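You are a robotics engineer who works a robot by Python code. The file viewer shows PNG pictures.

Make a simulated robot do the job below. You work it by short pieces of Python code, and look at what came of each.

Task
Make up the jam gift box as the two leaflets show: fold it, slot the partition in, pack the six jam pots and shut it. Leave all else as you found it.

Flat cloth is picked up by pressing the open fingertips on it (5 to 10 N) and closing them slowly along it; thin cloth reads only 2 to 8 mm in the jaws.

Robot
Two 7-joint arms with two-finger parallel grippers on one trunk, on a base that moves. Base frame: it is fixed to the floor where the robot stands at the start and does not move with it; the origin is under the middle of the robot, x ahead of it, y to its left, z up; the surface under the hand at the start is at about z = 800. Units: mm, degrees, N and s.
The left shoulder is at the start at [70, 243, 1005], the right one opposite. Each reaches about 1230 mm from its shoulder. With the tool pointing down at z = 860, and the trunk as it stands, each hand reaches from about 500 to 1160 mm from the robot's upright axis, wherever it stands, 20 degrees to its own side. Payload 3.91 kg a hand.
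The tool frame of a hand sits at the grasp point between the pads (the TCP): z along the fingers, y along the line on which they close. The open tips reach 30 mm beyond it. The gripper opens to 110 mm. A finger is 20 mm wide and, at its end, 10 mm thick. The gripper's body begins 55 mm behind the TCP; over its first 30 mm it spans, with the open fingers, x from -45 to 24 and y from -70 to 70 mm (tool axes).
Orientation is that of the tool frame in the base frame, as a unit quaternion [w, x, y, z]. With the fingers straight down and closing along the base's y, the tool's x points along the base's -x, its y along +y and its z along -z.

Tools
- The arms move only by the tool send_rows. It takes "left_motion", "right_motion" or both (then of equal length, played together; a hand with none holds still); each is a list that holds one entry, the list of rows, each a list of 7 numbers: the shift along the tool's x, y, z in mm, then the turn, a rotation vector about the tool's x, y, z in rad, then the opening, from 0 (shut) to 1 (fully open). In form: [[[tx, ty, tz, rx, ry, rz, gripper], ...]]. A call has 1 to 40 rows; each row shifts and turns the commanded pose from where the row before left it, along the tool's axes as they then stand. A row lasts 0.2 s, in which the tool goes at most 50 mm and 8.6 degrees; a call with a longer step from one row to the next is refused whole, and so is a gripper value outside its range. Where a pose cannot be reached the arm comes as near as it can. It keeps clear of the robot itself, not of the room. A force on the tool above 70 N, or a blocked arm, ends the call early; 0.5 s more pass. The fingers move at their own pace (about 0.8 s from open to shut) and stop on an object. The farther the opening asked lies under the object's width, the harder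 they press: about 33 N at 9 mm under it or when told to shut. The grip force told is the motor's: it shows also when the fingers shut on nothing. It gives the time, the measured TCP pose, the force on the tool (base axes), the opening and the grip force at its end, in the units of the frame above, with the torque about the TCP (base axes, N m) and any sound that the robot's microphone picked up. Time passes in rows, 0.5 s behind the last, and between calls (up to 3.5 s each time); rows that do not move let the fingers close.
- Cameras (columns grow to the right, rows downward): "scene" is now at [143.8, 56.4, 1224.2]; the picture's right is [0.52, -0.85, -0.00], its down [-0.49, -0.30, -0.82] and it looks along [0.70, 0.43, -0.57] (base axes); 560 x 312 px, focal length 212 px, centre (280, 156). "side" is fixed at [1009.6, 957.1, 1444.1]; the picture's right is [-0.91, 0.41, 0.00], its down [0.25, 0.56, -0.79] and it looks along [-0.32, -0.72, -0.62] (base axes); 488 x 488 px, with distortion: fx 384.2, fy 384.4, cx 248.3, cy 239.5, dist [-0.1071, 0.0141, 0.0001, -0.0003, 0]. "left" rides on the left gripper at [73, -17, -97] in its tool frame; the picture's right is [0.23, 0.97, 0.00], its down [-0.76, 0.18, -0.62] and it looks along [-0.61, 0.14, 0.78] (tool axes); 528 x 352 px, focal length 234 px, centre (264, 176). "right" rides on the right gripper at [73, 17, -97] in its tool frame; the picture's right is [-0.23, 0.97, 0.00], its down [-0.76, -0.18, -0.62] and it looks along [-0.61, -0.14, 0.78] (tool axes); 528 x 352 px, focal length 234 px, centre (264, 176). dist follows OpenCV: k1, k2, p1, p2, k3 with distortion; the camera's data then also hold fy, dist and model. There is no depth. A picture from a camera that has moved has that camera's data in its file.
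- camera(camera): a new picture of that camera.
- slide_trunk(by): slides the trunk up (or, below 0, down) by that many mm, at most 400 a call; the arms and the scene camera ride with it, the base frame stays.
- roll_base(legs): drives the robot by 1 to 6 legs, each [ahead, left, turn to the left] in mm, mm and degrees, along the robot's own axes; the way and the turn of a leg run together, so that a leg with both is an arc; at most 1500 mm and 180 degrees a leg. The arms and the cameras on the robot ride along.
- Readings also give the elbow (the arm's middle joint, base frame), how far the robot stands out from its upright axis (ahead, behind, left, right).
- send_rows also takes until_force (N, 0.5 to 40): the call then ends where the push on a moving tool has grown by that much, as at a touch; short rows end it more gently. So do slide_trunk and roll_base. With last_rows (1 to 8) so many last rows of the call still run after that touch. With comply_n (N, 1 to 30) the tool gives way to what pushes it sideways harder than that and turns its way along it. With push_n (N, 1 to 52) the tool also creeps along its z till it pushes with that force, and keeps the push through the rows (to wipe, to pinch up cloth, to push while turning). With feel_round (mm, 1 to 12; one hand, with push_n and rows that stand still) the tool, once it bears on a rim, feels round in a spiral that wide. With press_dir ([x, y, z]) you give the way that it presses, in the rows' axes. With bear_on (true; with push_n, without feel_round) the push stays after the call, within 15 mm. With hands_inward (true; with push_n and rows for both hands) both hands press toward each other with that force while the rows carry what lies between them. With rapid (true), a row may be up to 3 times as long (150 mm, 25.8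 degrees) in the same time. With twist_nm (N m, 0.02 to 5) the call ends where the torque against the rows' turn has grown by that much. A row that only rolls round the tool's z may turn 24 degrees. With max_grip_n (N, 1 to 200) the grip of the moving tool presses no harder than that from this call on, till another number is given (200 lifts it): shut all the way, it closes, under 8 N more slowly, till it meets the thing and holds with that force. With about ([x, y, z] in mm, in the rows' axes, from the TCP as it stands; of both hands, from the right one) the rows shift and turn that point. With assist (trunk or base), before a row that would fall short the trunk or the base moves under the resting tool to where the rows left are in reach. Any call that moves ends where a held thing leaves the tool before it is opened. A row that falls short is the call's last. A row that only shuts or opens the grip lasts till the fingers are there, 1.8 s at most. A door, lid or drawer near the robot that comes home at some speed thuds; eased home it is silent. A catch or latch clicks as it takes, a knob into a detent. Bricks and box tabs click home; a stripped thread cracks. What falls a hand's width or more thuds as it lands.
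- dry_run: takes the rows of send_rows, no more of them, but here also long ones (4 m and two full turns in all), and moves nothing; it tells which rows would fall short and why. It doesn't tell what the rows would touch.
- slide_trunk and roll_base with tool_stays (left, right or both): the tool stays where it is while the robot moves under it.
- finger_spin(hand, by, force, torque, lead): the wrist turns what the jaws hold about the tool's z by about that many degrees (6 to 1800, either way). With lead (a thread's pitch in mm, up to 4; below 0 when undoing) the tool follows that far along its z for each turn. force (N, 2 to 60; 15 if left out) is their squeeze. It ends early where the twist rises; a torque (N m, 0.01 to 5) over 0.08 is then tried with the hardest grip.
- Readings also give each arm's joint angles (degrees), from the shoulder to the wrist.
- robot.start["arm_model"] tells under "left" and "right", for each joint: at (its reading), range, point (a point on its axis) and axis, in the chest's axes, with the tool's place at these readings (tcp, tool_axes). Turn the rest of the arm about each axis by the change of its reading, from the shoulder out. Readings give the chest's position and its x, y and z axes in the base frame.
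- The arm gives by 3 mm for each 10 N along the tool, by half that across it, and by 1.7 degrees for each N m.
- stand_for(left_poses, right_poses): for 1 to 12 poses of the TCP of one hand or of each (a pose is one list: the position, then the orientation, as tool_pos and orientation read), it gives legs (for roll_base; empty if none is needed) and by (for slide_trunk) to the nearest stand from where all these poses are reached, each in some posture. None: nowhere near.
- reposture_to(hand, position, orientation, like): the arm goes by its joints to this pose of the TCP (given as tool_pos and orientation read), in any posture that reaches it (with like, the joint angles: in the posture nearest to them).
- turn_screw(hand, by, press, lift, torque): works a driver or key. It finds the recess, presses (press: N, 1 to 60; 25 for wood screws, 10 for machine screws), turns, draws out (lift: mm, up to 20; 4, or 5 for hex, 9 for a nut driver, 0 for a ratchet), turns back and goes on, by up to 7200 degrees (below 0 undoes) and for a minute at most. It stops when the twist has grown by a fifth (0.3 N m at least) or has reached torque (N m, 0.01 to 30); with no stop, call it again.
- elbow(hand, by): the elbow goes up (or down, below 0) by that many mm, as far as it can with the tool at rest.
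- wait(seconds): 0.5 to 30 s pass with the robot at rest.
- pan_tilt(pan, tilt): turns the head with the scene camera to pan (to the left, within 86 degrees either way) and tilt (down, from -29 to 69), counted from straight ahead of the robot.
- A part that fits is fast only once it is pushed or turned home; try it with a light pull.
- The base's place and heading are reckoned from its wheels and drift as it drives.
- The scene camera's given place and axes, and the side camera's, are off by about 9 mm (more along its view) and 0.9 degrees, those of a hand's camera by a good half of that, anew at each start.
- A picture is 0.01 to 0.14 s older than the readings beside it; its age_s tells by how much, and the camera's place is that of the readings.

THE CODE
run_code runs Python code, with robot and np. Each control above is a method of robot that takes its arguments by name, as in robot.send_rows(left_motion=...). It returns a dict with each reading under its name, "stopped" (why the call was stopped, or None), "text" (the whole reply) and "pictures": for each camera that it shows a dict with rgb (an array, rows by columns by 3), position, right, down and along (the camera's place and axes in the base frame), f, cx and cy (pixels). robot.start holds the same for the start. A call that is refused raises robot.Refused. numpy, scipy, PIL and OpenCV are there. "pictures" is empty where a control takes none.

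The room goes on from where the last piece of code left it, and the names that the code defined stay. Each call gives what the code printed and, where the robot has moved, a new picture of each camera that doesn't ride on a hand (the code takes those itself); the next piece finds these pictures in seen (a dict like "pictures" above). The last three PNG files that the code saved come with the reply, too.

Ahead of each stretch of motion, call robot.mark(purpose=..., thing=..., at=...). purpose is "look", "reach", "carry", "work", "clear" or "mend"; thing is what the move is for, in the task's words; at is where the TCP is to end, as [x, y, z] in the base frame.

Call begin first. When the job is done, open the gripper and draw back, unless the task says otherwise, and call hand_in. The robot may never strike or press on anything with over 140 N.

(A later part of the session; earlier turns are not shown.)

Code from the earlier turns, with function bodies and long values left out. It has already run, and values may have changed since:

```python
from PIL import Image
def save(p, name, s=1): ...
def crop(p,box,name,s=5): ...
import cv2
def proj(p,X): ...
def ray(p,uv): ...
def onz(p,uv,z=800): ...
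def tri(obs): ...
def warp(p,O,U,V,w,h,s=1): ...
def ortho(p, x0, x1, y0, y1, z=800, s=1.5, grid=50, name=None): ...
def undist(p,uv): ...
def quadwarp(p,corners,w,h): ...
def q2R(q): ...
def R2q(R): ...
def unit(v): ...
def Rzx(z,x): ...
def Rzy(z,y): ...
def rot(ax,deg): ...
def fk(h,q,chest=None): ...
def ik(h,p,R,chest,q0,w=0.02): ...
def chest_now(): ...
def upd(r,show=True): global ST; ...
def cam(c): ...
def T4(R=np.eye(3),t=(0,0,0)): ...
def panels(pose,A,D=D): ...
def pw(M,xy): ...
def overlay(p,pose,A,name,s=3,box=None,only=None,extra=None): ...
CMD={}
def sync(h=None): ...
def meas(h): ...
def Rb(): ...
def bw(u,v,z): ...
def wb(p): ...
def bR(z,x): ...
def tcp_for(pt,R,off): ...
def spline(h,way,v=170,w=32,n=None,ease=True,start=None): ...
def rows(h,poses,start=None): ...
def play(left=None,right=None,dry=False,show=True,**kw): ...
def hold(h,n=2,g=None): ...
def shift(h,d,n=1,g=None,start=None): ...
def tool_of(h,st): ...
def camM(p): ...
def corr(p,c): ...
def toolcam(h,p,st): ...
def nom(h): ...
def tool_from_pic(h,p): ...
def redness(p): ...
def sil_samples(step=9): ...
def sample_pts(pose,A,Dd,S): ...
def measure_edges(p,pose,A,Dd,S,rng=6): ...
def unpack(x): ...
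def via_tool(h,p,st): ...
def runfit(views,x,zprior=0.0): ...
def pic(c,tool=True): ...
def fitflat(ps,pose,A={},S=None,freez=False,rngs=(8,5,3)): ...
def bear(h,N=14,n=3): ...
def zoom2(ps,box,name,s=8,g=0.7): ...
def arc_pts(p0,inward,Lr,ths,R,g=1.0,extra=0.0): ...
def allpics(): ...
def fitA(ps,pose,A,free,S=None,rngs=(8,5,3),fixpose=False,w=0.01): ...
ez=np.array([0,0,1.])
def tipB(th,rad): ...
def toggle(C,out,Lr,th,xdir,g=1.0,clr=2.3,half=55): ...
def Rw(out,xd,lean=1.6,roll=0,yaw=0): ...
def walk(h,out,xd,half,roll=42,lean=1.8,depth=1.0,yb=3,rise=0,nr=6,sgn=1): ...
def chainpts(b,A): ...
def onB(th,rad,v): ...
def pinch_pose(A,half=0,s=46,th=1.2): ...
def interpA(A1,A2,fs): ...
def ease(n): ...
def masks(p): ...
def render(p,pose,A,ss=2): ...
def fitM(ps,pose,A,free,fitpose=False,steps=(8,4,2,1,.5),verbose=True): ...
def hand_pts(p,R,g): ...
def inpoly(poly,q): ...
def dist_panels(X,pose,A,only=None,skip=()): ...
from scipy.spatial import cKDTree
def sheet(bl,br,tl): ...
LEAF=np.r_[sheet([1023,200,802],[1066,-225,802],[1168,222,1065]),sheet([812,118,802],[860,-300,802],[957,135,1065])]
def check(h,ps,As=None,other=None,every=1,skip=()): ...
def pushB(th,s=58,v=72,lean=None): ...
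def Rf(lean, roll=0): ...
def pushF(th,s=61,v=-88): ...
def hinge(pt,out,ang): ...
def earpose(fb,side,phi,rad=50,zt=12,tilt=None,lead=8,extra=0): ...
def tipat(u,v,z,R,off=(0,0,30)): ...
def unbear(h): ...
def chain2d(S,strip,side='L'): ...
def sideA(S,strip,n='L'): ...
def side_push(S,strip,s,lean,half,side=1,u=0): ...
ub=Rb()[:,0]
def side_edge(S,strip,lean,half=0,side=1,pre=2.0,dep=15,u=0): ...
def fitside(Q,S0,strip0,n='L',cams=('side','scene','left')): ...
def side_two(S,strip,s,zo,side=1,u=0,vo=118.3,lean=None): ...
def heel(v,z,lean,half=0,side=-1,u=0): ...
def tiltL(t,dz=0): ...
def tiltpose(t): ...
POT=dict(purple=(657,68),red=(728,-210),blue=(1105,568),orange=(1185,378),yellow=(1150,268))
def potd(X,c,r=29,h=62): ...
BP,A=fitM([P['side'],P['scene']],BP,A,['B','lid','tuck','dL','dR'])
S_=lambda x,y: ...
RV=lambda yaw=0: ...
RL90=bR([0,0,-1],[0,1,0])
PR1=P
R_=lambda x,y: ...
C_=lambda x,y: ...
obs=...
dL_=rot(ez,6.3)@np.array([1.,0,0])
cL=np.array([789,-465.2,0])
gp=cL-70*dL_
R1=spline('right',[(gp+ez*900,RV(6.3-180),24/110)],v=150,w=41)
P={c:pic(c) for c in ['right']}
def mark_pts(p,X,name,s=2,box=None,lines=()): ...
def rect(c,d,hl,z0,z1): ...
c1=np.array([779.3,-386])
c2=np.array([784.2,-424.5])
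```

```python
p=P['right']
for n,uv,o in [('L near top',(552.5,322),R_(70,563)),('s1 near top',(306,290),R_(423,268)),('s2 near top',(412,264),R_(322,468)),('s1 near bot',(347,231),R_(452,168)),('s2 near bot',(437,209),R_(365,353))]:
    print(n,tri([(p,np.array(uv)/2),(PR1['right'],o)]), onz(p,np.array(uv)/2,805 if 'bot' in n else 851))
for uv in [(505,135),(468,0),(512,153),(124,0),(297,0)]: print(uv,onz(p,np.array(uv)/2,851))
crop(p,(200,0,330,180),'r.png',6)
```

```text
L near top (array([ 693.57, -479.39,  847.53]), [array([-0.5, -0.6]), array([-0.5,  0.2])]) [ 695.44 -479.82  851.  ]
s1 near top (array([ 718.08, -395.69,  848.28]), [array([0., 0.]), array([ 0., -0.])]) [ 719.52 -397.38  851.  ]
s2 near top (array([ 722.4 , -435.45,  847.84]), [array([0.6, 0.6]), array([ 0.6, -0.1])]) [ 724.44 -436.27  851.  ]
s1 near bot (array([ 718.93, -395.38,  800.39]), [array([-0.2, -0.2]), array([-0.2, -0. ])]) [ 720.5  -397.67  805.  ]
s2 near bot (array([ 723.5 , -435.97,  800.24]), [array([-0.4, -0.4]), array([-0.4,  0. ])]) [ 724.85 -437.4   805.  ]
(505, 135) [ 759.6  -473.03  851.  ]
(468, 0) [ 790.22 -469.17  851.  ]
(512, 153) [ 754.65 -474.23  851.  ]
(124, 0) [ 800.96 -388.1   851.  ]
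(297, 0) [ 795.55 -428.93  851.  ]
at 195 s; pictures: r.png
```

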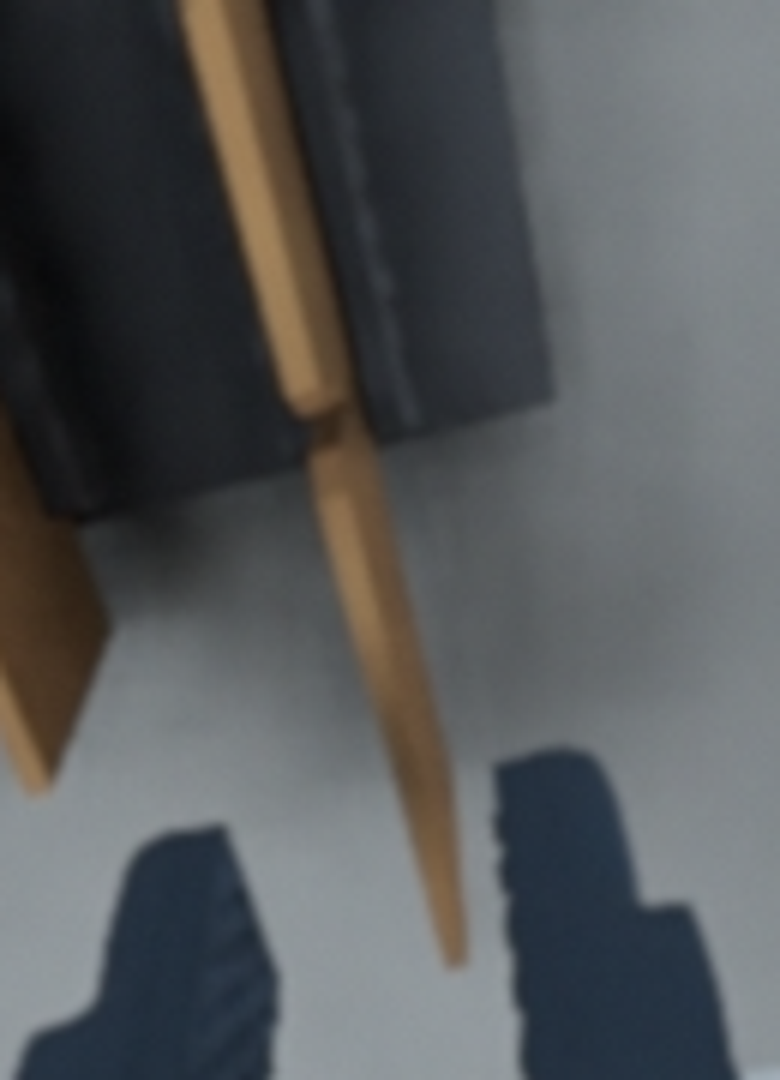

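```python
p0,Rg,_=CMD['right']; off=np.array([721.5,-477.2,0])-meas('right')[0]*[1,1,0]
pg=p0+off-ez*50
R1=spline('right',[(p0+off-ez*20,Rg,22/110),(pg,Rg,18/110)],v=80)
R1+=[(pg,Rg,0.0)]
robot.mark(purpose='reach',thing='long partition strip',at=pg.tolist())
r=play(right=R1)
Pg=pic('right'); gR=meas('right')
if abs(r['right_ft_force'][2])<6 and r['right_opening']>0.5:
    robot.mark(purpose='carry',thing='long partition strip',at=(pg+ez*45).tolist())
    r=play(right=spline('right',[(pg+ez*45,Rg,0.0)],v=60))
P={c:pic(c) for c in ['right','scene','side']}
save(Pg,'rg.png',2); save(P['right'],'r.png',2); crop(P['scene'],(420,90,540,190),'sc.png',8)
```

```text
t=196.8 stop=None
 l: p=[759.8, 641.2, 931.6] F=[0.2, -0.2, 0.6] M=[-0.01, 0.03, -0.01] o=25.7 g=0.0 q=[93, 60, -97, 124, 89, -86, -26]
 r: p=[721.5, -476.8, 850.9] F=[0.2, -0.2, 0.0] M=[0.04, 0.02, 0.04] o=2.2 g=33.4 q=[85, 91, -96, 87, -89, 78, -10]
  > right joints allow a turn about the tool's z of: [180.0, -160.0]
   right err [ 0.7 -1.   0.9] 0.5 box [ -61.2 -927.7   47.9]
t=198.3 stop=None
 l: p=[759.7, 641.1, 931.7] F=[0.2, 0.1, -0.6] M=[-0.05, 0.0, 0.0] o=25.7 g=0.0 q=[93, 60, -97, 124, 89, -86, -26]
 r: p=[721.7, -477.9, 896.5] F=[-0.2, -0.2, 0.2] M=[0.01, 0.03, 0.03] o=2.2 g=32.9 q=[86, 92, -92, 88, -90, 83, -10]
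  > right joints allow a turn about the tool's z of: [180.0, -160.0]
   right err [ 0.9 -2.1  1.5] 0.5 box [ -61.  -928.8   93.5]
at 198 s; pictures: scene, side, rg.png, r.png, sc.png
```

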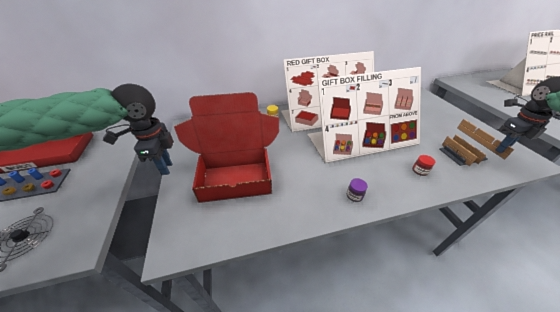

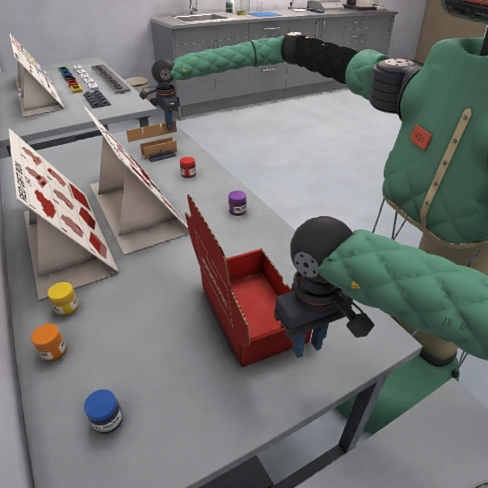

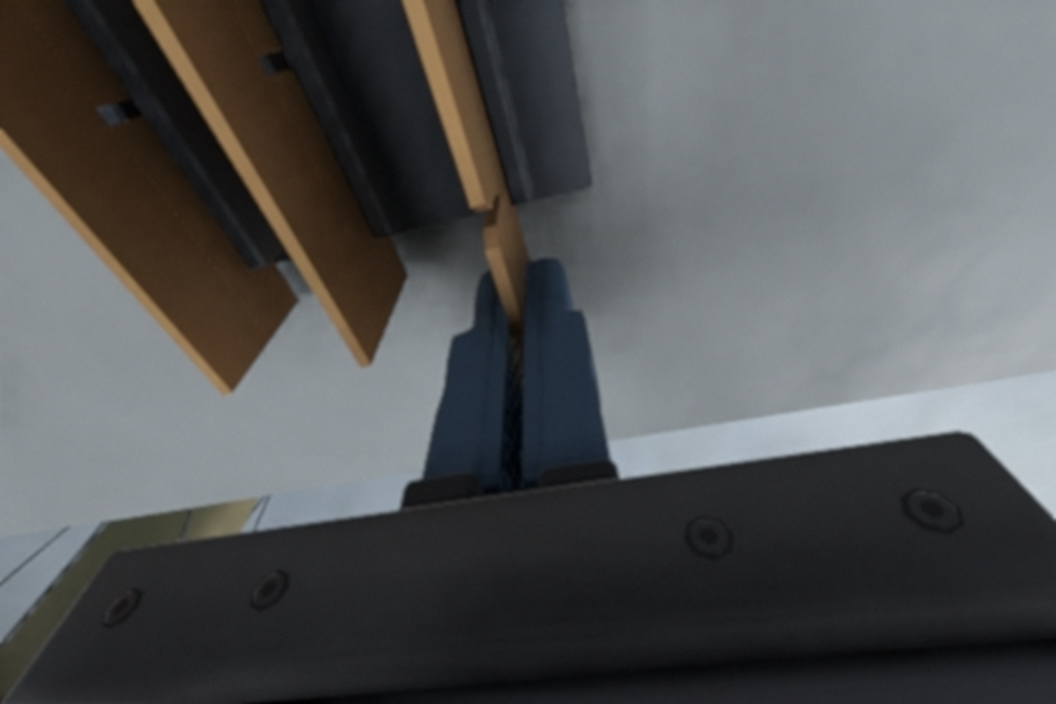

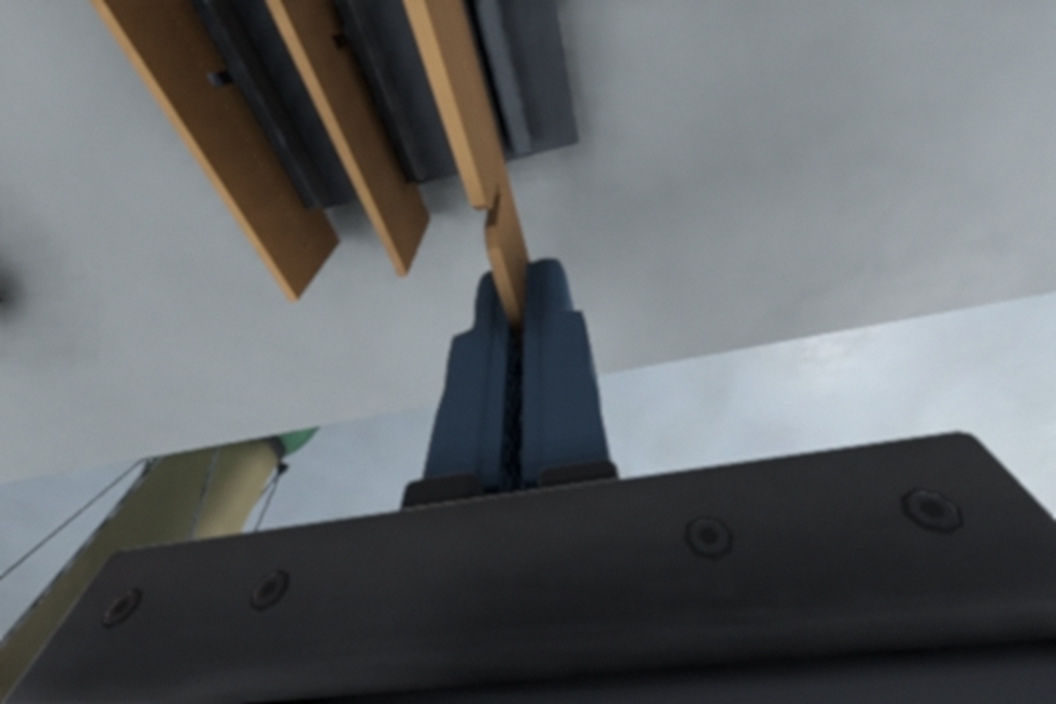

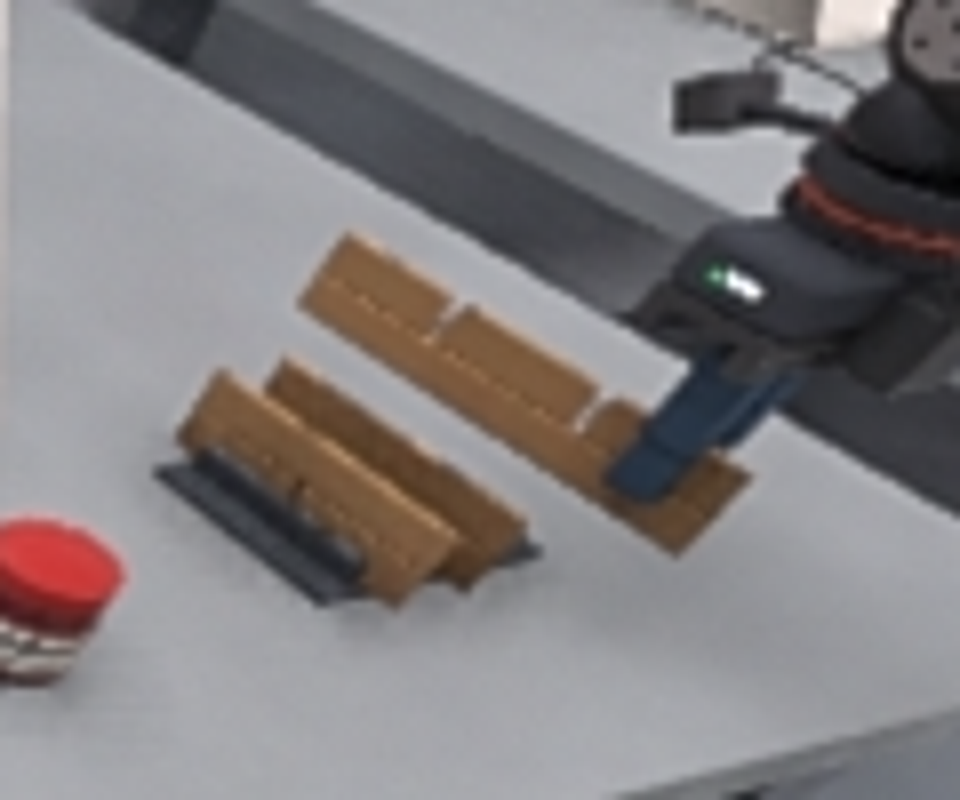

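```python
def onplane(p,uv,X0,n):
    d=ray(p,uv); t=((np.array(X0)-p['position'])@n)/(d@n); return p['position']+t*d
pt,Rt=meas('right'); C2=lambda x,y:(420+x/8,90+y/8)
for n,uv in [('far top',(347,230)),('far bot',(298,302)),('near top',(752,478)),('near bot',(680,557)),('slot far top',(461,301)),('slot far bot',(436,338)),('slot near top',(608,392)),('slot near bot',(581,432))]:
    print(n,Rt.T@(onplane(P['scene'],C2(*uv),pt,Rt[:,1])-pt))
crop(Pg,(225,80,285,175),'r.png',10); crop(Pg,(20,0,220,210),'r2.png',5)
PL=P
```

```text
far top [167.47   0.     2.59]
far bot [167.33   0.    46.11]
near top [-27.94   0.     1.87]
near bot [-29.57   0.    45.99]
slot far top [104.77   0.     2.83]
slot far bot [103.6    0.    23.61]
slot near top [33.15  0.    2.89]
slot near bot [30.76  0.   23.93]
at 198 s; pictures: r.png, r2.png
```

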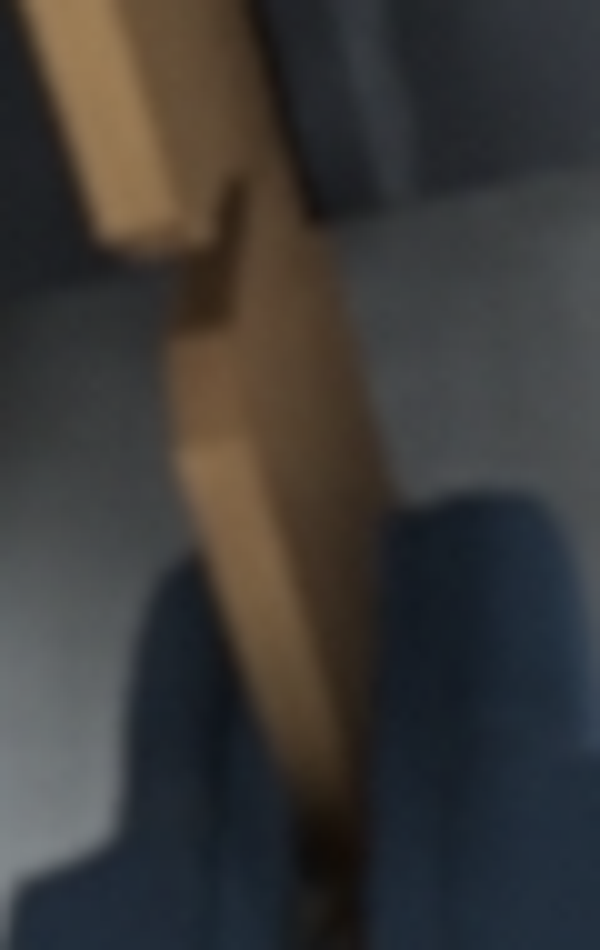

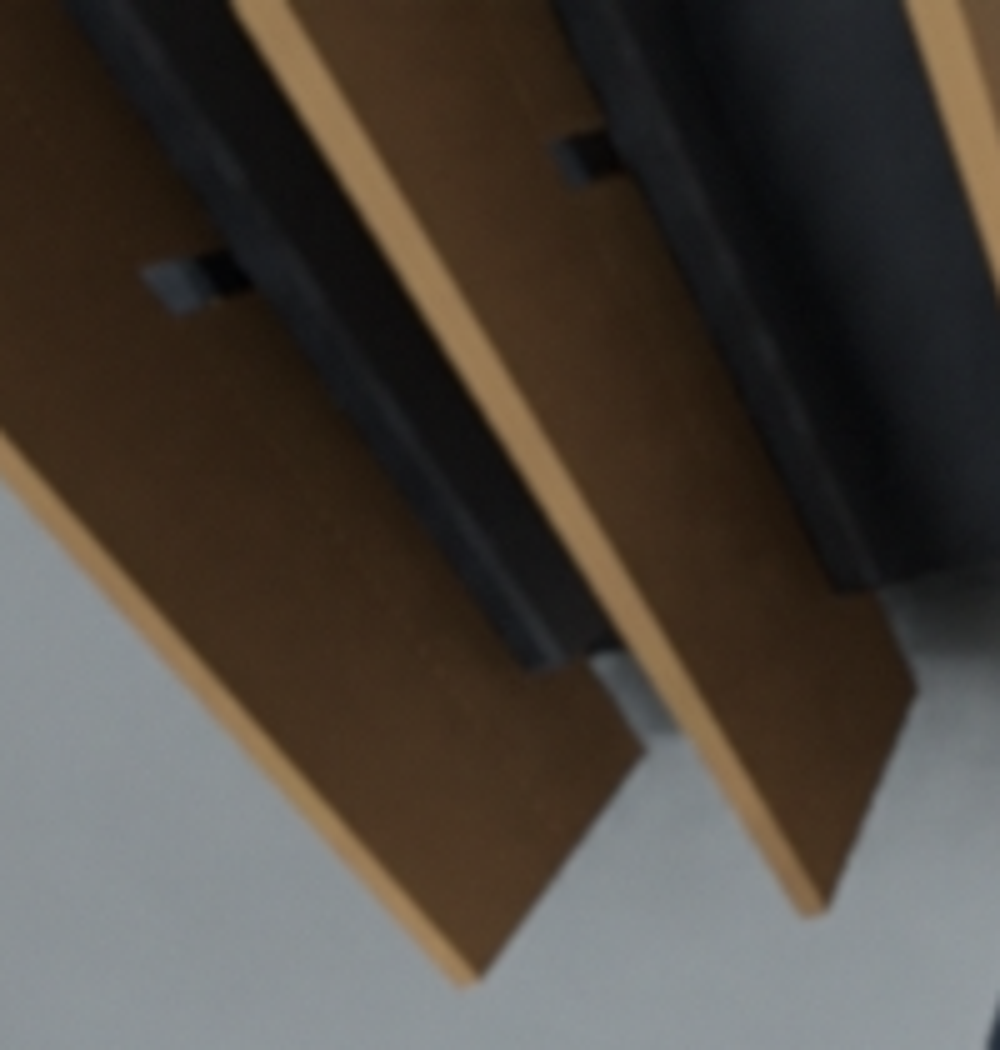

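```python
for uv in [(225+13.5,80+24.5),(225+21.0,80+44.5)]:
    print(Rt.T@(onplane(P['right'],uv,pt+Rt[:,2]*1.0,Rt[:,2])-pt))
sync()
RR90=bR([0,0,-1],[0,1,0])
def stripL(p,R): return p+np.array([[x,0,z] for x in np.linspace(-28,167.5,14) for z in (1.5,24,46.5)])@R.T
pr,Rr,_=CMD['right']; CMD['right']=(pr,Rr,0.0)
wayR=[(pr+np.array([-8,15,35]),rot(ez,6)@Rr,0),((695,-300,950),RV(-180+45),0),((715,-50,952),RV(-180+88),0),(bw(-22,-220,149),RR90,0),(bw(-10,-85,143),RR90,0),(bw(-5,-69.5,105),RR90,0),(bw(0,-69.5,53),RR90,0)]
R1=spline('right',wayR,v=200,w=40); n=len(R1); print(n)
RLh=rot(ub,-22)@RL90
wayL=[(tipat(-8,125,104,rot(ub,-16)@RL90),rot(ub,-16)@RL90,26/110),(tipat(-2,84,80,RLh),RLh,26/110)]
L0=spline('left',wayL,v=90,w=25); L1=hold('left',n-len(L0),26/110)+L0
TLF=cKDTree(LEAF)
for i,q in enumerate(R1):
    X=stripL(q[0],q[1]); lh=np.concatenate(list(hand_pts(*L1[i]).values()))
    if i%2==0 or i>n-6: print(i,np.round(q[0]),dist_panels(X,BP,A),round(TLF.query(X)[0].min()),round(min(potd(X,c) for c in POT.values())),round(cKDTree(lh).query(X)[0].min()))
check('right',R1,other=L1,every=4); check('left',L1[-6:],other=R1[-6:],every=2)
Lf=(tipat(0,70,19,RLh),RLh,0.0); check('left',[Lf],other=[(bw(0,-69.5,46.5),RR90,0)])
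play(left=L1,right=R1,dry=True)
```

```text
[38.74 -0.62  1.  ]
[29.88 -0.19  1.  ]
27
0 [ 719. -474.  911.] (738, 'dR') 153 231 1054
2 [ 707. -433.  940.] (662, 'dR') 89 175 975
4 [ 697. -350.  948.] (540, 'dR') 68 78 851
6 [ 695. -270.  950.] (431, 'dR') 84 41 739
8 [ 700. -193.  951.] (340, 'dR') 98 43 641
10 [ 708. -116.  952.] (263, 'dR') 114 60 551
12 [716. -40. 952.] (206, 'dR') 129 55 470
14 [726.  36. 952.] (135, 'SR') 124 59 394
16 [738. 112. 952.] (65, 'SR') 115 69 319
18 [750. 188. 952.] (34, 'rR') 111 110 243
20 [758. 267. 952.] (34, 'rR') 153 175 154
22 [763. 349. 948.] (30, 'rR') 219 249 57
23 [767. 373. 939.] (21, 'rR') 238 271 21
24 [772. 382. 898.] (9, 'iL') 242 279 12
25 [774. 382. 870.] (9, 'iL') 239 280 19
26 [776. 382. 856.] (6, 'base') 239 281 28
0 [ -64 -925  108] fing (750, 'dR') body (699, 'dR') cam (713, 'dR') arm (730, 'dR') hands 995 leaf 190 zmin 81 q [87, 91, -92, 88, -90, 85, -11] 
4 [ -84 -801  145] fing (634, 'dR') body (594, 'dR') cam (560, 'dR') arm (622, 'dR') hands 853 leaf 167 zmin 118 q [89, 94, -90, 105, -90, 89, -24] 
8 [ -80 -644  148] fing (489, 'dR') body (470, 'dR') cam (401, 'dR') arm (475, 'dR') hands 678 leaf 165 zmin 121 q [89, 89, -89, 118, -90, 90, -34] 
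12 [ -63 -491  149] fing (336, 'dR') body (313, 'dR') cam (252, 'dR') arm (334, 'dR') hands 530 leaf 135 zmin 122 q [89, 77, -89, 125, -91, 90, -40] 
16 [ -39 -339  149] fing (188, 'dR') body (159, 'dR') cam (118, 'dR') arm (207, 'dR') hands 377 leaf 102 zmin 122 q [89, 61, -90, 126, -91, 90, -25] 
20 [ -19 -184  149] fing (75, 'dR') body (29, 'dR') cam (64, 'tuck') arm (100, 'tuck') hands 216 leaf 143 zmin 121 q [89, 43, -90, 121, -91, 90, -13] 
24 [ -4 -69  95] fing (28, 'iR') body (12, 'lid') cam (48, 'lid') arm (36, 'tuck') hands 55 leaf 164 zmin 68 q [86, 30, -92, 114, -95, 88, -7] 
26 [  0 -69  53] fing (23, 'base') body (7, 'lid') cam (43, 'lid') arm (29, 'tuck') hands 42 leaf 147 zmin 26 q [83, 30, -94, 113, -98, 86, -7] 
0 [-10 154 133] fing (43, 'rL') body (19, 'dL') cam (85, 'dL') arm (88, 'tuck') hands 161 leaf 459 zmin 104 q [91, 59, -94, 122, 93, -78, -28] 
2 [ -7 124 131] fing (32, 'rL') body (15, 'dL') cam (65, 'dL') arm (79, 'tuck') hands 78 leaf 438 zmin 102 q [89, 59, -93, 122, 96, -71, -28] 
4 [ -3 100 113] fing (16, 'rL') body (11, 'lid') cam (51, 'dL') arm (62, 'tuck') hands 47 leaf 412 zmin 83 q [86, 57, -92, 121, 95, -67, -28] 
5 [ -2  95 108] fing (17, 'iL') body (10, 'lid') cam (48, 'dL') arm (59, 'tuck') hands 42 leaf 407 zmin 79 q [86, 57, -92, 121, 95, -66, -28] 
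0 [ 0 81 47] fing (8, 'iL') body (7, 'lid') cam (45, 'dL') arm (33, 'dL') hands 33 leaf 391 zmin 18 q [81, 55, -94, 119, 90, -63, -28] 
every row is in reach
at 198 s; pictures: scene, side
```

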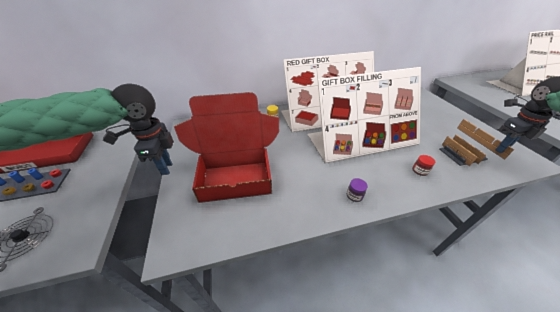

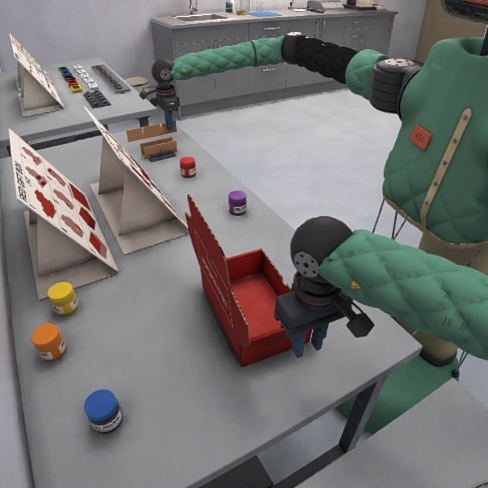

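```python
wayR=[(pr+np.array([-8,15,35]),rot(ez,6)@Rr,0),((695,-300,950),RV(-180+45),0),((715,-50,952),RV(-180+88),0),(bw(-22,-220,149),RR90,0),(bw(-13,-110,143),RR90,0),(bw(-9,-69.5,132),RR90,0)]
R1=spline('right',wayR,v=200,w=40)
robot.mark(purpose='carry',thing='long partition strip',at=bw(0,-69.5,46.5).tolist())
r=play(right=R1)
P={c:pic(c) for c in ['right','scene','side','left']}
overlay(P['right'],BP,A,'r.png',2); overlay(P['left'],BP,A,'l.png',2); overlay(P['side'],BP,A,'s.png',4,box=(150,130,400,380))
```

```text
t=204.5 stop=None
 l: p=[759.9, 641.5, 931.0] F=[-0.2, -0.8, 0.7] M=[0.0, 0.01, -0.01] o=25.7 g=0.1 q=[92, 60, -96, 124, 88, -86, -26]
 r: p=[769.3, 380.8, 933.9] F=[0.4, -1.3, 0.3] M=[0.02, 0.01, 0.02] o=2.2 g=33.1 q=[87, 32, -90, 116, -93, 89, -5]
  > right joints allow a turn about the tool's z of: [180.0, -160.0]
   right err [ 2.8 -1.  -1.1] 0.3 box [ -6.2 -70.6 130.9]
at 204 s; pictures: scene, side, r.png, l.png, s.png
```

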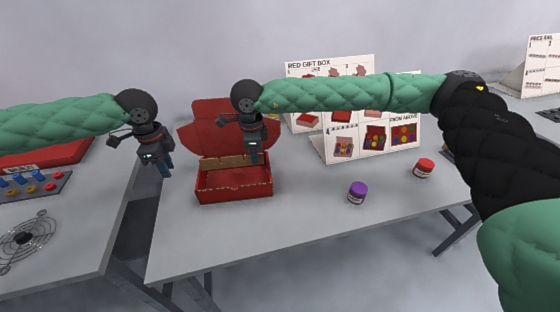

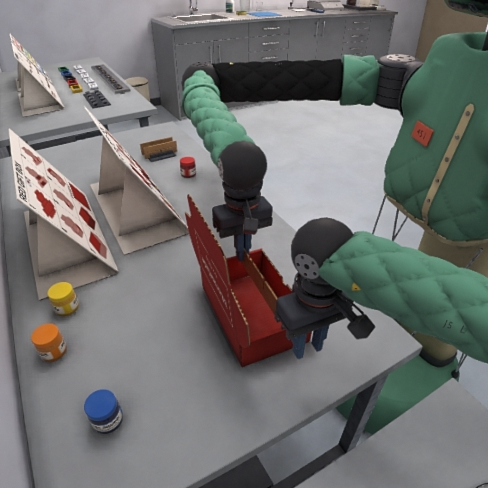

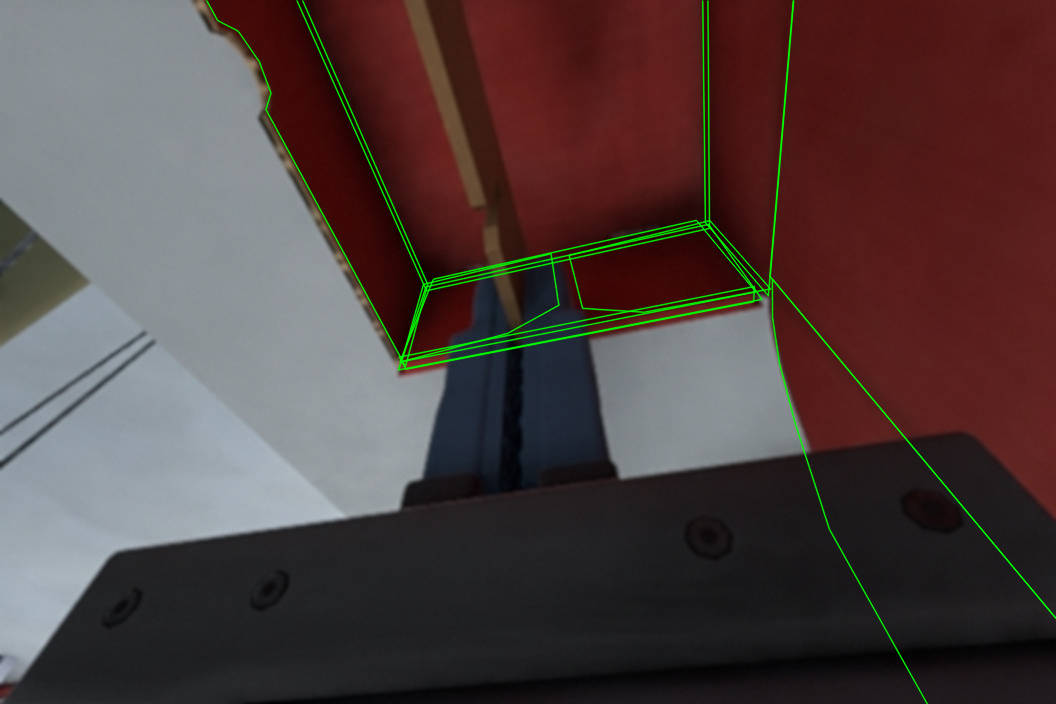

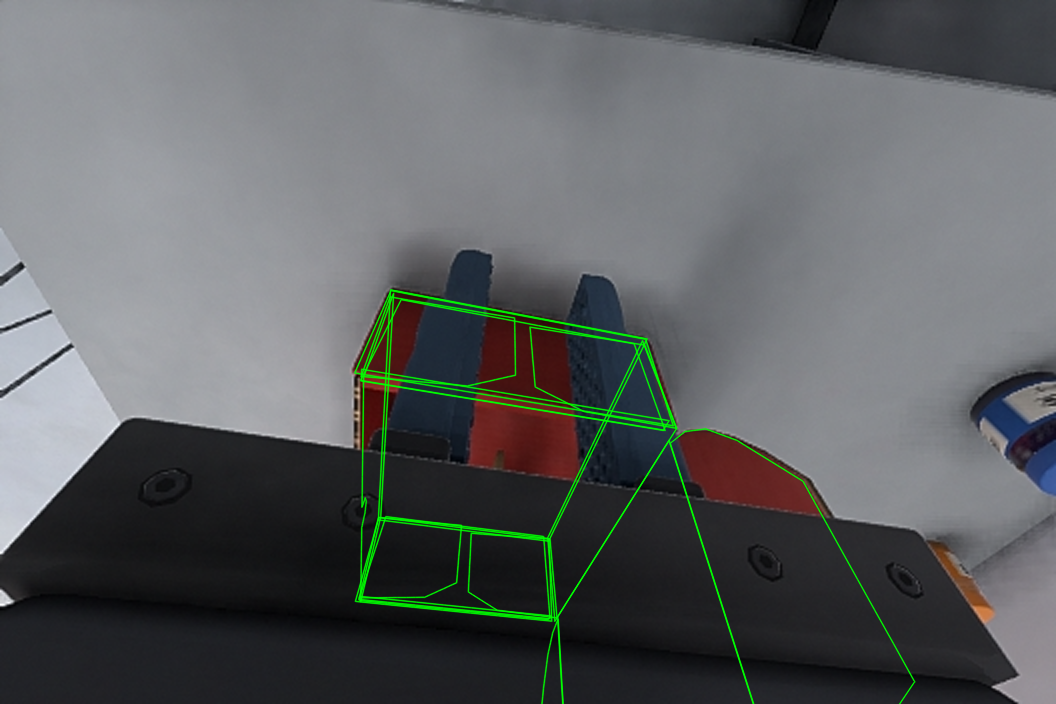

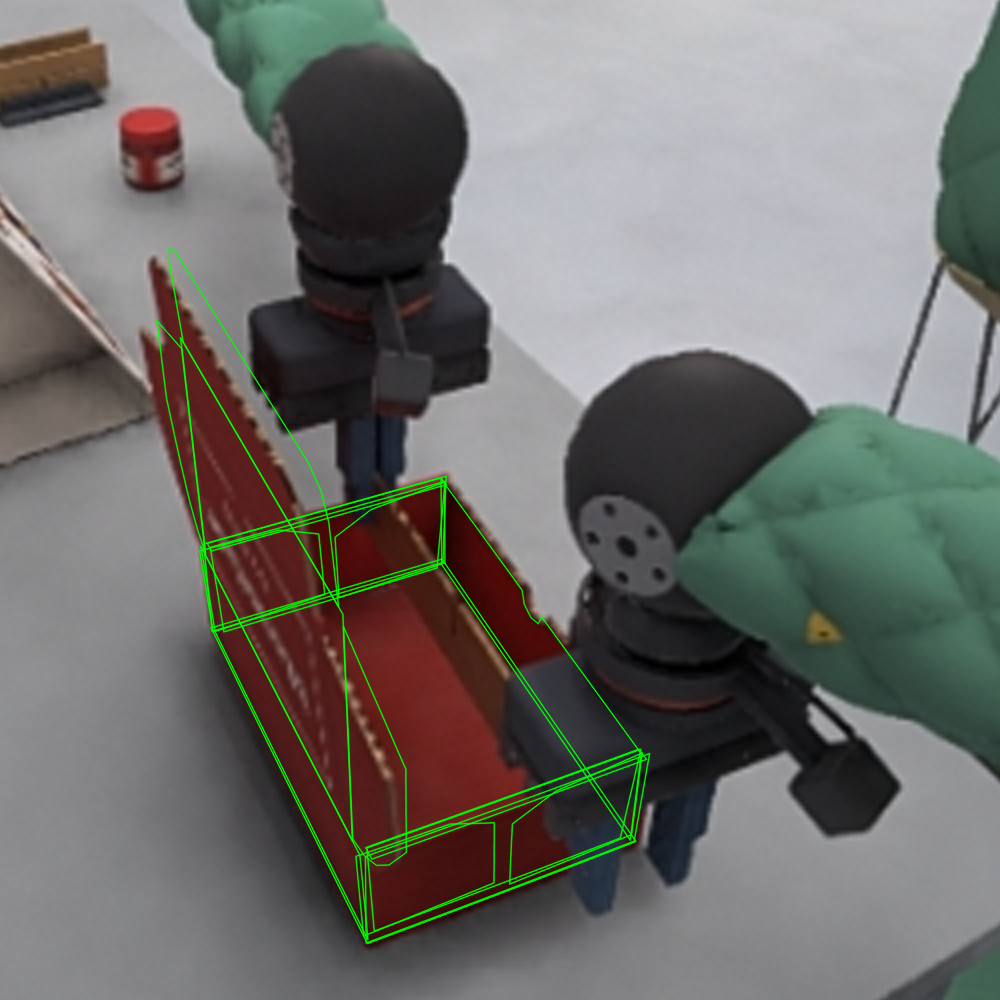

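```python
A.update(B=86,lid=1,tuck=1)
sync(); CMD['right']=(CMD['right'][0],CMD['right'][1],0.0)
US=1.0
R1=spline('right',[(bw(-3,-69.5,100),RR90,0),(bw(US,-69.5,52),RR90,0)],v=75,w=30)
wayL=[(tipat(-8,128,104,rot(ub,-16)@RL90),rot(ub,-16)@RL90,26/110),(tipat(-2,86,82,RLh),RLh,26/110),(tipat(US,73,45,RLh),RLh,24/110),(tipat(US,70,20,RLh),RLh,20/110)]
L1=spline('left',wayL,v=80,w=25); print(len(R1),len(L1))
R1+=spline('right',[(bw(US,-69.5,46.5),RR90,0)],n=3,start=R1[-1])
print([round(cKDTree(np.concatenate(list(hand_pts(*L1[min(i,len(L1)-1)]).values()))).query(stripL(*R1[min(i,len(R1)-1)][:2]))[0].min()) for i in range(max(len(L1),len(R1)))])
robot.mark(purpose='carry',thing='long partition strip',at=R1[-1][0].tolist())
r=play(left=L1,right=R1)
P={c:pic(c) for c in ['right','left']}
overlay(P['right'],BP,A,'r.png',2); overlay(P['left'],BP,A,'l.png',2)
```

```text
8 13
[77, 64, 46, 34, 33, 36, 32, 27, 18, 12, 12, 11, 10]
t=208.2 stop=None
 l: p=[775.6, 532.4, 851.6] F=[0.6, 0.4, -0.4] M=[-0.01, 0.01, 0.01] o=19.8 g=0.0 q=[80, 54, -94, 120, 88, -63, -26]
 r: p=[775.5, 383.4, 850.6] F=[0.6, -0.2, 0.8] M=[0.11, 0.0, -0.03] o=2.2 g=33.2 q=[82, 31, -94, 114, -100, 85, -7]
  > left joints allow a turn about the tool's z of: [140.0, -200.0]
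  > right joints allow a turn about the tool's z of: [180.0, -160.0]
   left err [ 0.4 -0.2  0.8] 0.3 box [ 1.3 81.  48.6]
   right err [-1.   1.5  1.1] 0.3 box [ -0.  -68.   47.6]
at 208 s; pictures: scene, side, r.png, l.png
```

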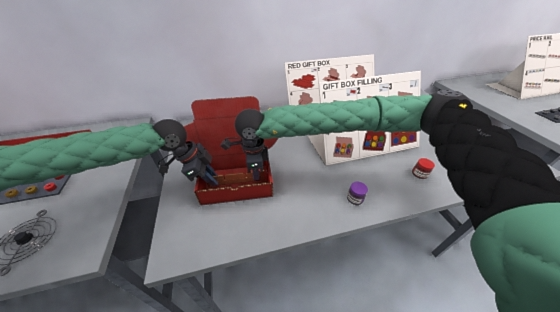

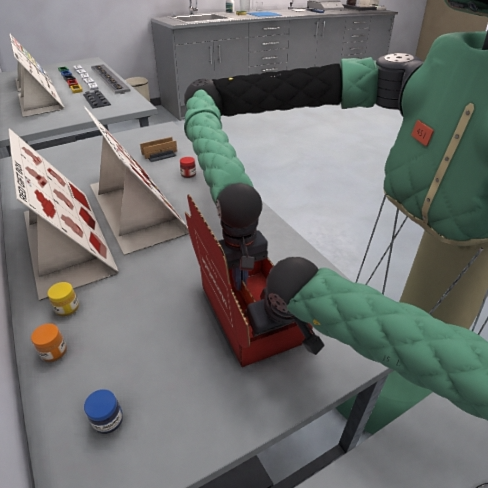

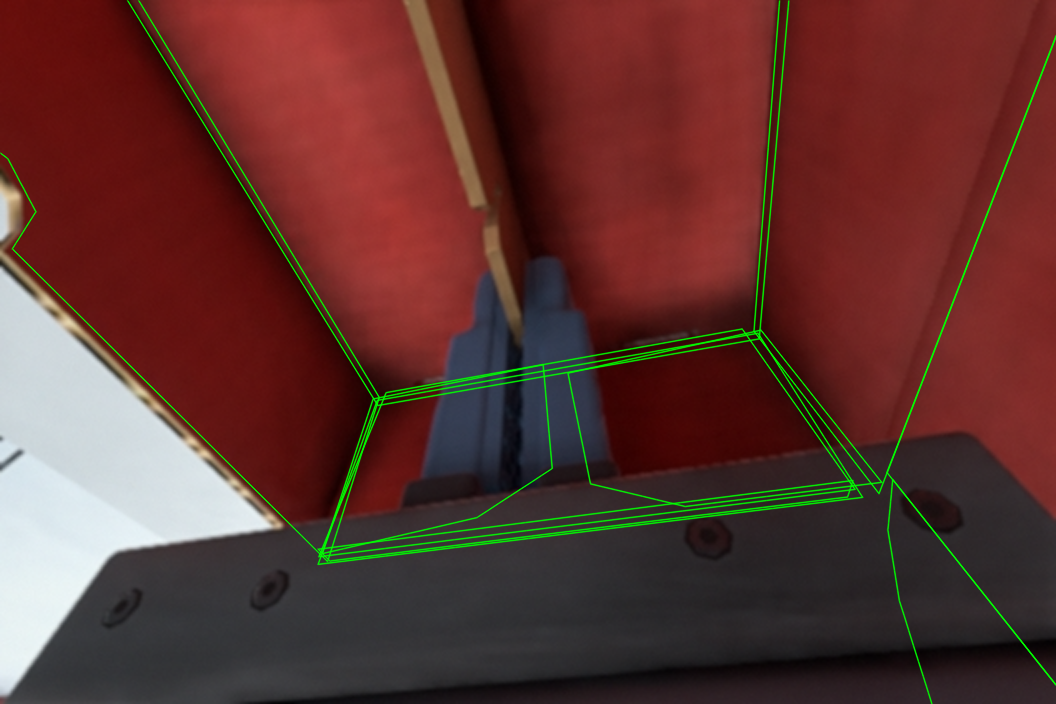

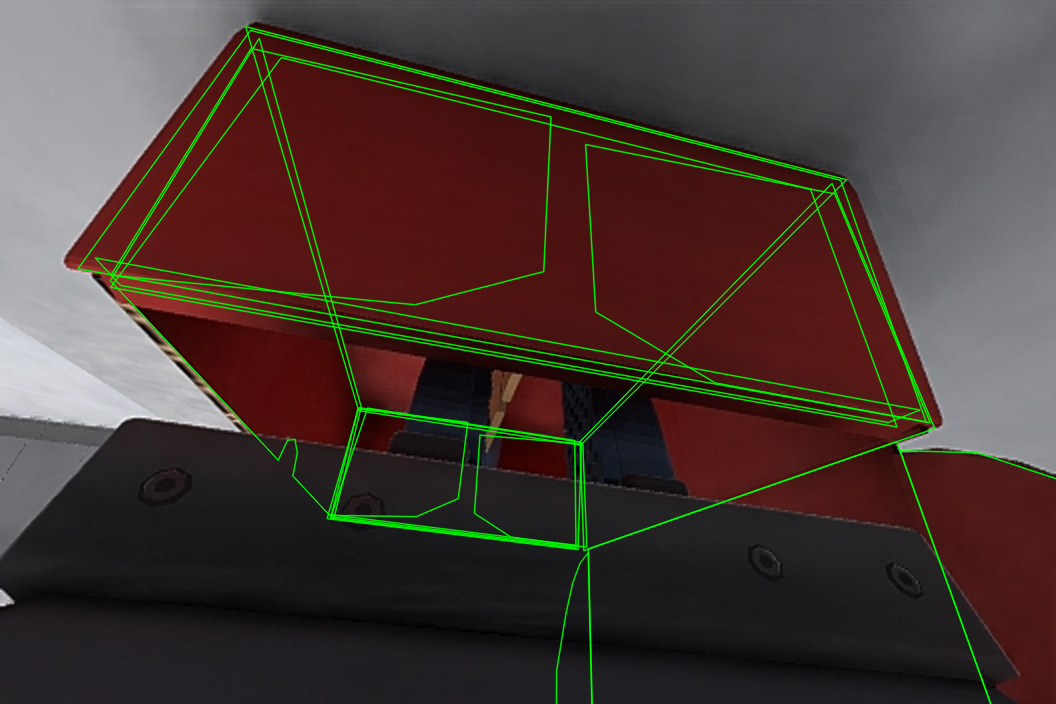

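```python
robot.mark(purpose='reach',thing='long partition strip',at=CMD['left'][0].tolist())
r=play(left=hold('left',1,0.0)*4,right=shift('right',[0,-0.7,-1.5],2))
PH={c:pic(c) for c in ['right','left']}
pR,RR=meas('right'); 
SLOT_R=pR+RR@np.array([34.3,0,1.2]); SLOT_L=pR+RR@np.array([104.7,0,1.2]); print(wb(SLOT_R),wb(SLOT_L))
# short strip 2 (middle of the rack)
p=PL['right']
for uv in [(402,275),(292,299),(265,0),(97,0)]: print(uv,onz(p,np.array(uv)/2,850))
for uv,z in [((20+592/5,158/5),826),((20+190/5,285/5),826)]: print('slot',onz(Pg,uv,z))
for uv in [(20+813/5,912/5),(20+466/5,983/5),(20+260/5,0),(20,452/5)]: print('top',onz(Pg,uv,850))
for a,b in [((402,275),(20+813/5,912/5)),((292,299),(20+466/5,983/5)),((430,217),(20+917/5,690/5)),((340,242),(20+646/5,752/5))]: print(tri([(p,np.array(a)/2),(Pg,b)]))
```

```text
t=209.6 stop=None
 l: p=[774.8, 533.7, 850.7] F=[0.7, -0.7, -0.4] M=[0.14, 0.03, 0.12] o=2.0 g=32.8 q=[80, 54, -94, 120, 88, -63, -26]
 r: p=[776.5, 383.0, 847.8] F=[-0.1, 0.4, 0.9] M=[0.21, -0.01, 0.02] o=2.2 g=32.5 q=[82, 31, -94, 114, -100, 85, -7]
  > left_mean force: [0.17, -0.02, -0.05]
  > right_mean force: [-0.75, 0.81, 2.17]
  > left joints allow a turn about the tool's z of: [140.0, -200.0]
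  > right joints allow a turn about the tool's z of: [180.0, -160.0]
   left err [-0.4  1.1 -0.1] 0.2 box [ 0.5 82.3 47.7]
   right err [-0.   1.8 -0.2] 0.4 box [  1.  -68.4  44.8]
[  0.88 -34.1   43.84] [ 0.67 36.29 44.34]
(402, 275) [ 724.51 -436.76  850.  ]
(292, 299) [ 720.3 -397.1  850. ]
(265, 0) [ 798.01 -426.44  850.  ]
(97, 0) [ 803.05 -387.76  850.  ]
slot [ 786.79 -432.65  826.  ]
slot [ 782.24 -392.85  826.  ]
top [ 724.25 -436.46  850.  ]
top [ 719.4  -396.85  850.  ]
top [ 798.63 -427.73  850.  ]
top [ 775.78 -390.64  850.  ]
(array([ 725.15, -437.18,  851.2 ]), [array([-0.1, -0. ]), array([0.1, 0. ])])
(array([ 721.07, -398.48,  851.79]), [array([0.4, 0.2]), array([-0.5, -0.2])])
(array([ 729.62, -441.41,  815.89]), [array([-0.1, -0. ]), array([0.1, 0. ])])
(array([ 720.73, -399.83,  807.35]), [array([-0.1, -0. ]), array([0.1, 0. ])])
at 210 s; pictures: scene, side
```

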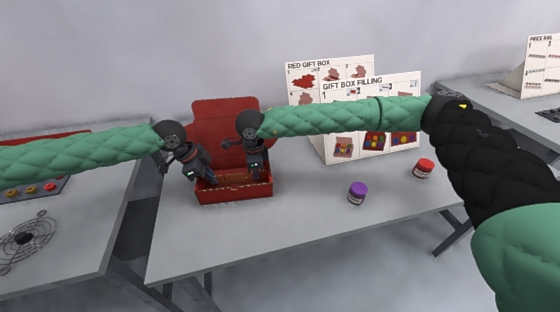

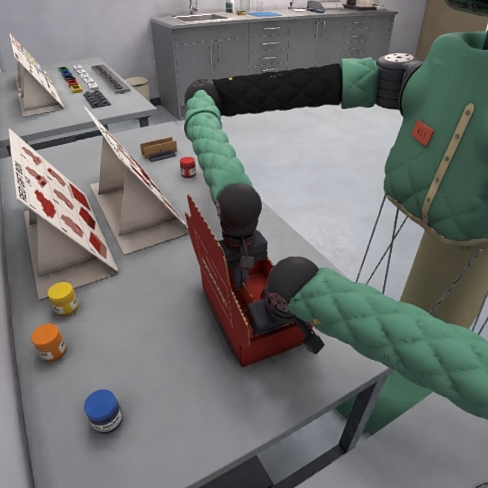

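```python
pr,Rr,_=CMD['right']; g=24/110
Rk=rot(ez,186.5-BP[3])@Rf(8); dS=rot(ez,6.5)@np.array([1.,0,0])
s1=np.array([782.2,-390.0,0]); s2=np.array([786.8,-429.2,0])
hov=tcp_for(s1-dS*28+ez*866,Rk,[0,0,30])
R1=[(pr+ez*1.0,Rr,g)]+spline('right',[(bw(-5,-71,90),Rr,g),(bw(-14,-100,128),Rr,g),(bw(-25,-230,140),rot(ez,-8)@Rr,g),((722,-60,945),rot(ez,-42)@Rr,g),((745,-330,935),rot(ez,8)@Rk,g),(hov,Rk,g)],v=215,w=40,start=(pr+ez*1.0,Rr,g))
print(len(R1)); check('right',R1,every=4)
print([round(min(potd(np.concatenate(list(hand_pts(*q).values())),c) for c in POT.values())) for q in R1[::2]])
rr=play(right=R1,dry=True)
if 'every row' in rr['text']:
    robot.mark(purpose='reach',thing='first short partition strip',at=(hov-ez*42).tolist())
    r=play(right=R1)
P={c:pic(c) for c in ['right','left']}
mark_pts(P['right'],[s1+ez*826,s2+ez*826],'r.png',2,lines=[rect(s1,dS,62.5,805,850),rect(s2,dS,62.5,805,850)]); save(P['left'],'l.png',2)
```

```text
23
0 [  1 -70  46] fing (16, 'base') body (9, 'lid') cam (45, 'lid') arm (33, 'tuck') hands 32 leaf 144 zmin 18 q [82, 31, -94, 113, -100, 85, -7] 
4 [ -18 -132  134] fing (36, 'rR') body (30, 'dR') cam (64, 'lid') arm (72, 'tuck') hands 124 leaf 182 zmin 106 q [87, 38, -90, 120, -93, 90, -7] 
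8 [ -34 -305  141] fing (160, 'dR') body (145, 'dR') cam (85, 'dR') arm (181, 'dR') hands 281 leaf 93 zmin 113 q [87, 58, -90, 126, -93, 89, -5] 
12 [ -56 -473  142] fing (319, 'dR') body (303, 'dR') cam (234, 'dR') arm (316, 'dR') hands 446 leaf 119 zmin 114 q [87, 76, -89, 125, -92, 89, -3] 
16 [ -51 -645  140] fing (465, 'dR') body (432, 'dR') cam (401, 'dR') arm (459, 'dR') hands 628 leaf 112 zmin 112 q [87, 85, -90, 114, -91, 92, -3] 
20 [ -32 -806  123] fing (614, 'dR') body (574, 'dR') cam (586, 'dR') arm (603, 'dR') hands 794 leaf 100 zmin 94 q [86, 86, -90, 96, -91, 94, -1] 
22 [ -23 -844   93] fing (651, 'dR') body (610, 'dR') cam (632, 'dR') arm (636, 'dR') hands 832 leaf 91 zmin 64 q [84, 85, -92, 90, -91, 91, -1] 
[261, 269, 230, 151, 85, 56, 79, 73, 50, 49, 100, 124]
every row is in reach
t=215.3 stop=None
 l: p=[775.2, 530.9, 850.2] F=[0.2, -0.8, -0.4] M=[-0.02, -0.01, 0.02] o=2.0 g=33.1 q=[82, 54, -95, 120, 89, -62, -26]
 r: p=[759.2, -391.5, 894.0] F=[-0.4, -1.1, -0.2] M=[0.0, 0.02, -0.03] o=24.3 g=0.1 q=[81, 85, -87, 91, -91, 91, -1]
  > right joints allow a turn about the tool's z of: [170.0, -170.0]
   right err [ 0.7  1.2 -1.7] 0.1 box [ -22.8 -842.7   91. ]
at 215 s; pictures: scene, side, r.png, l.png
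```

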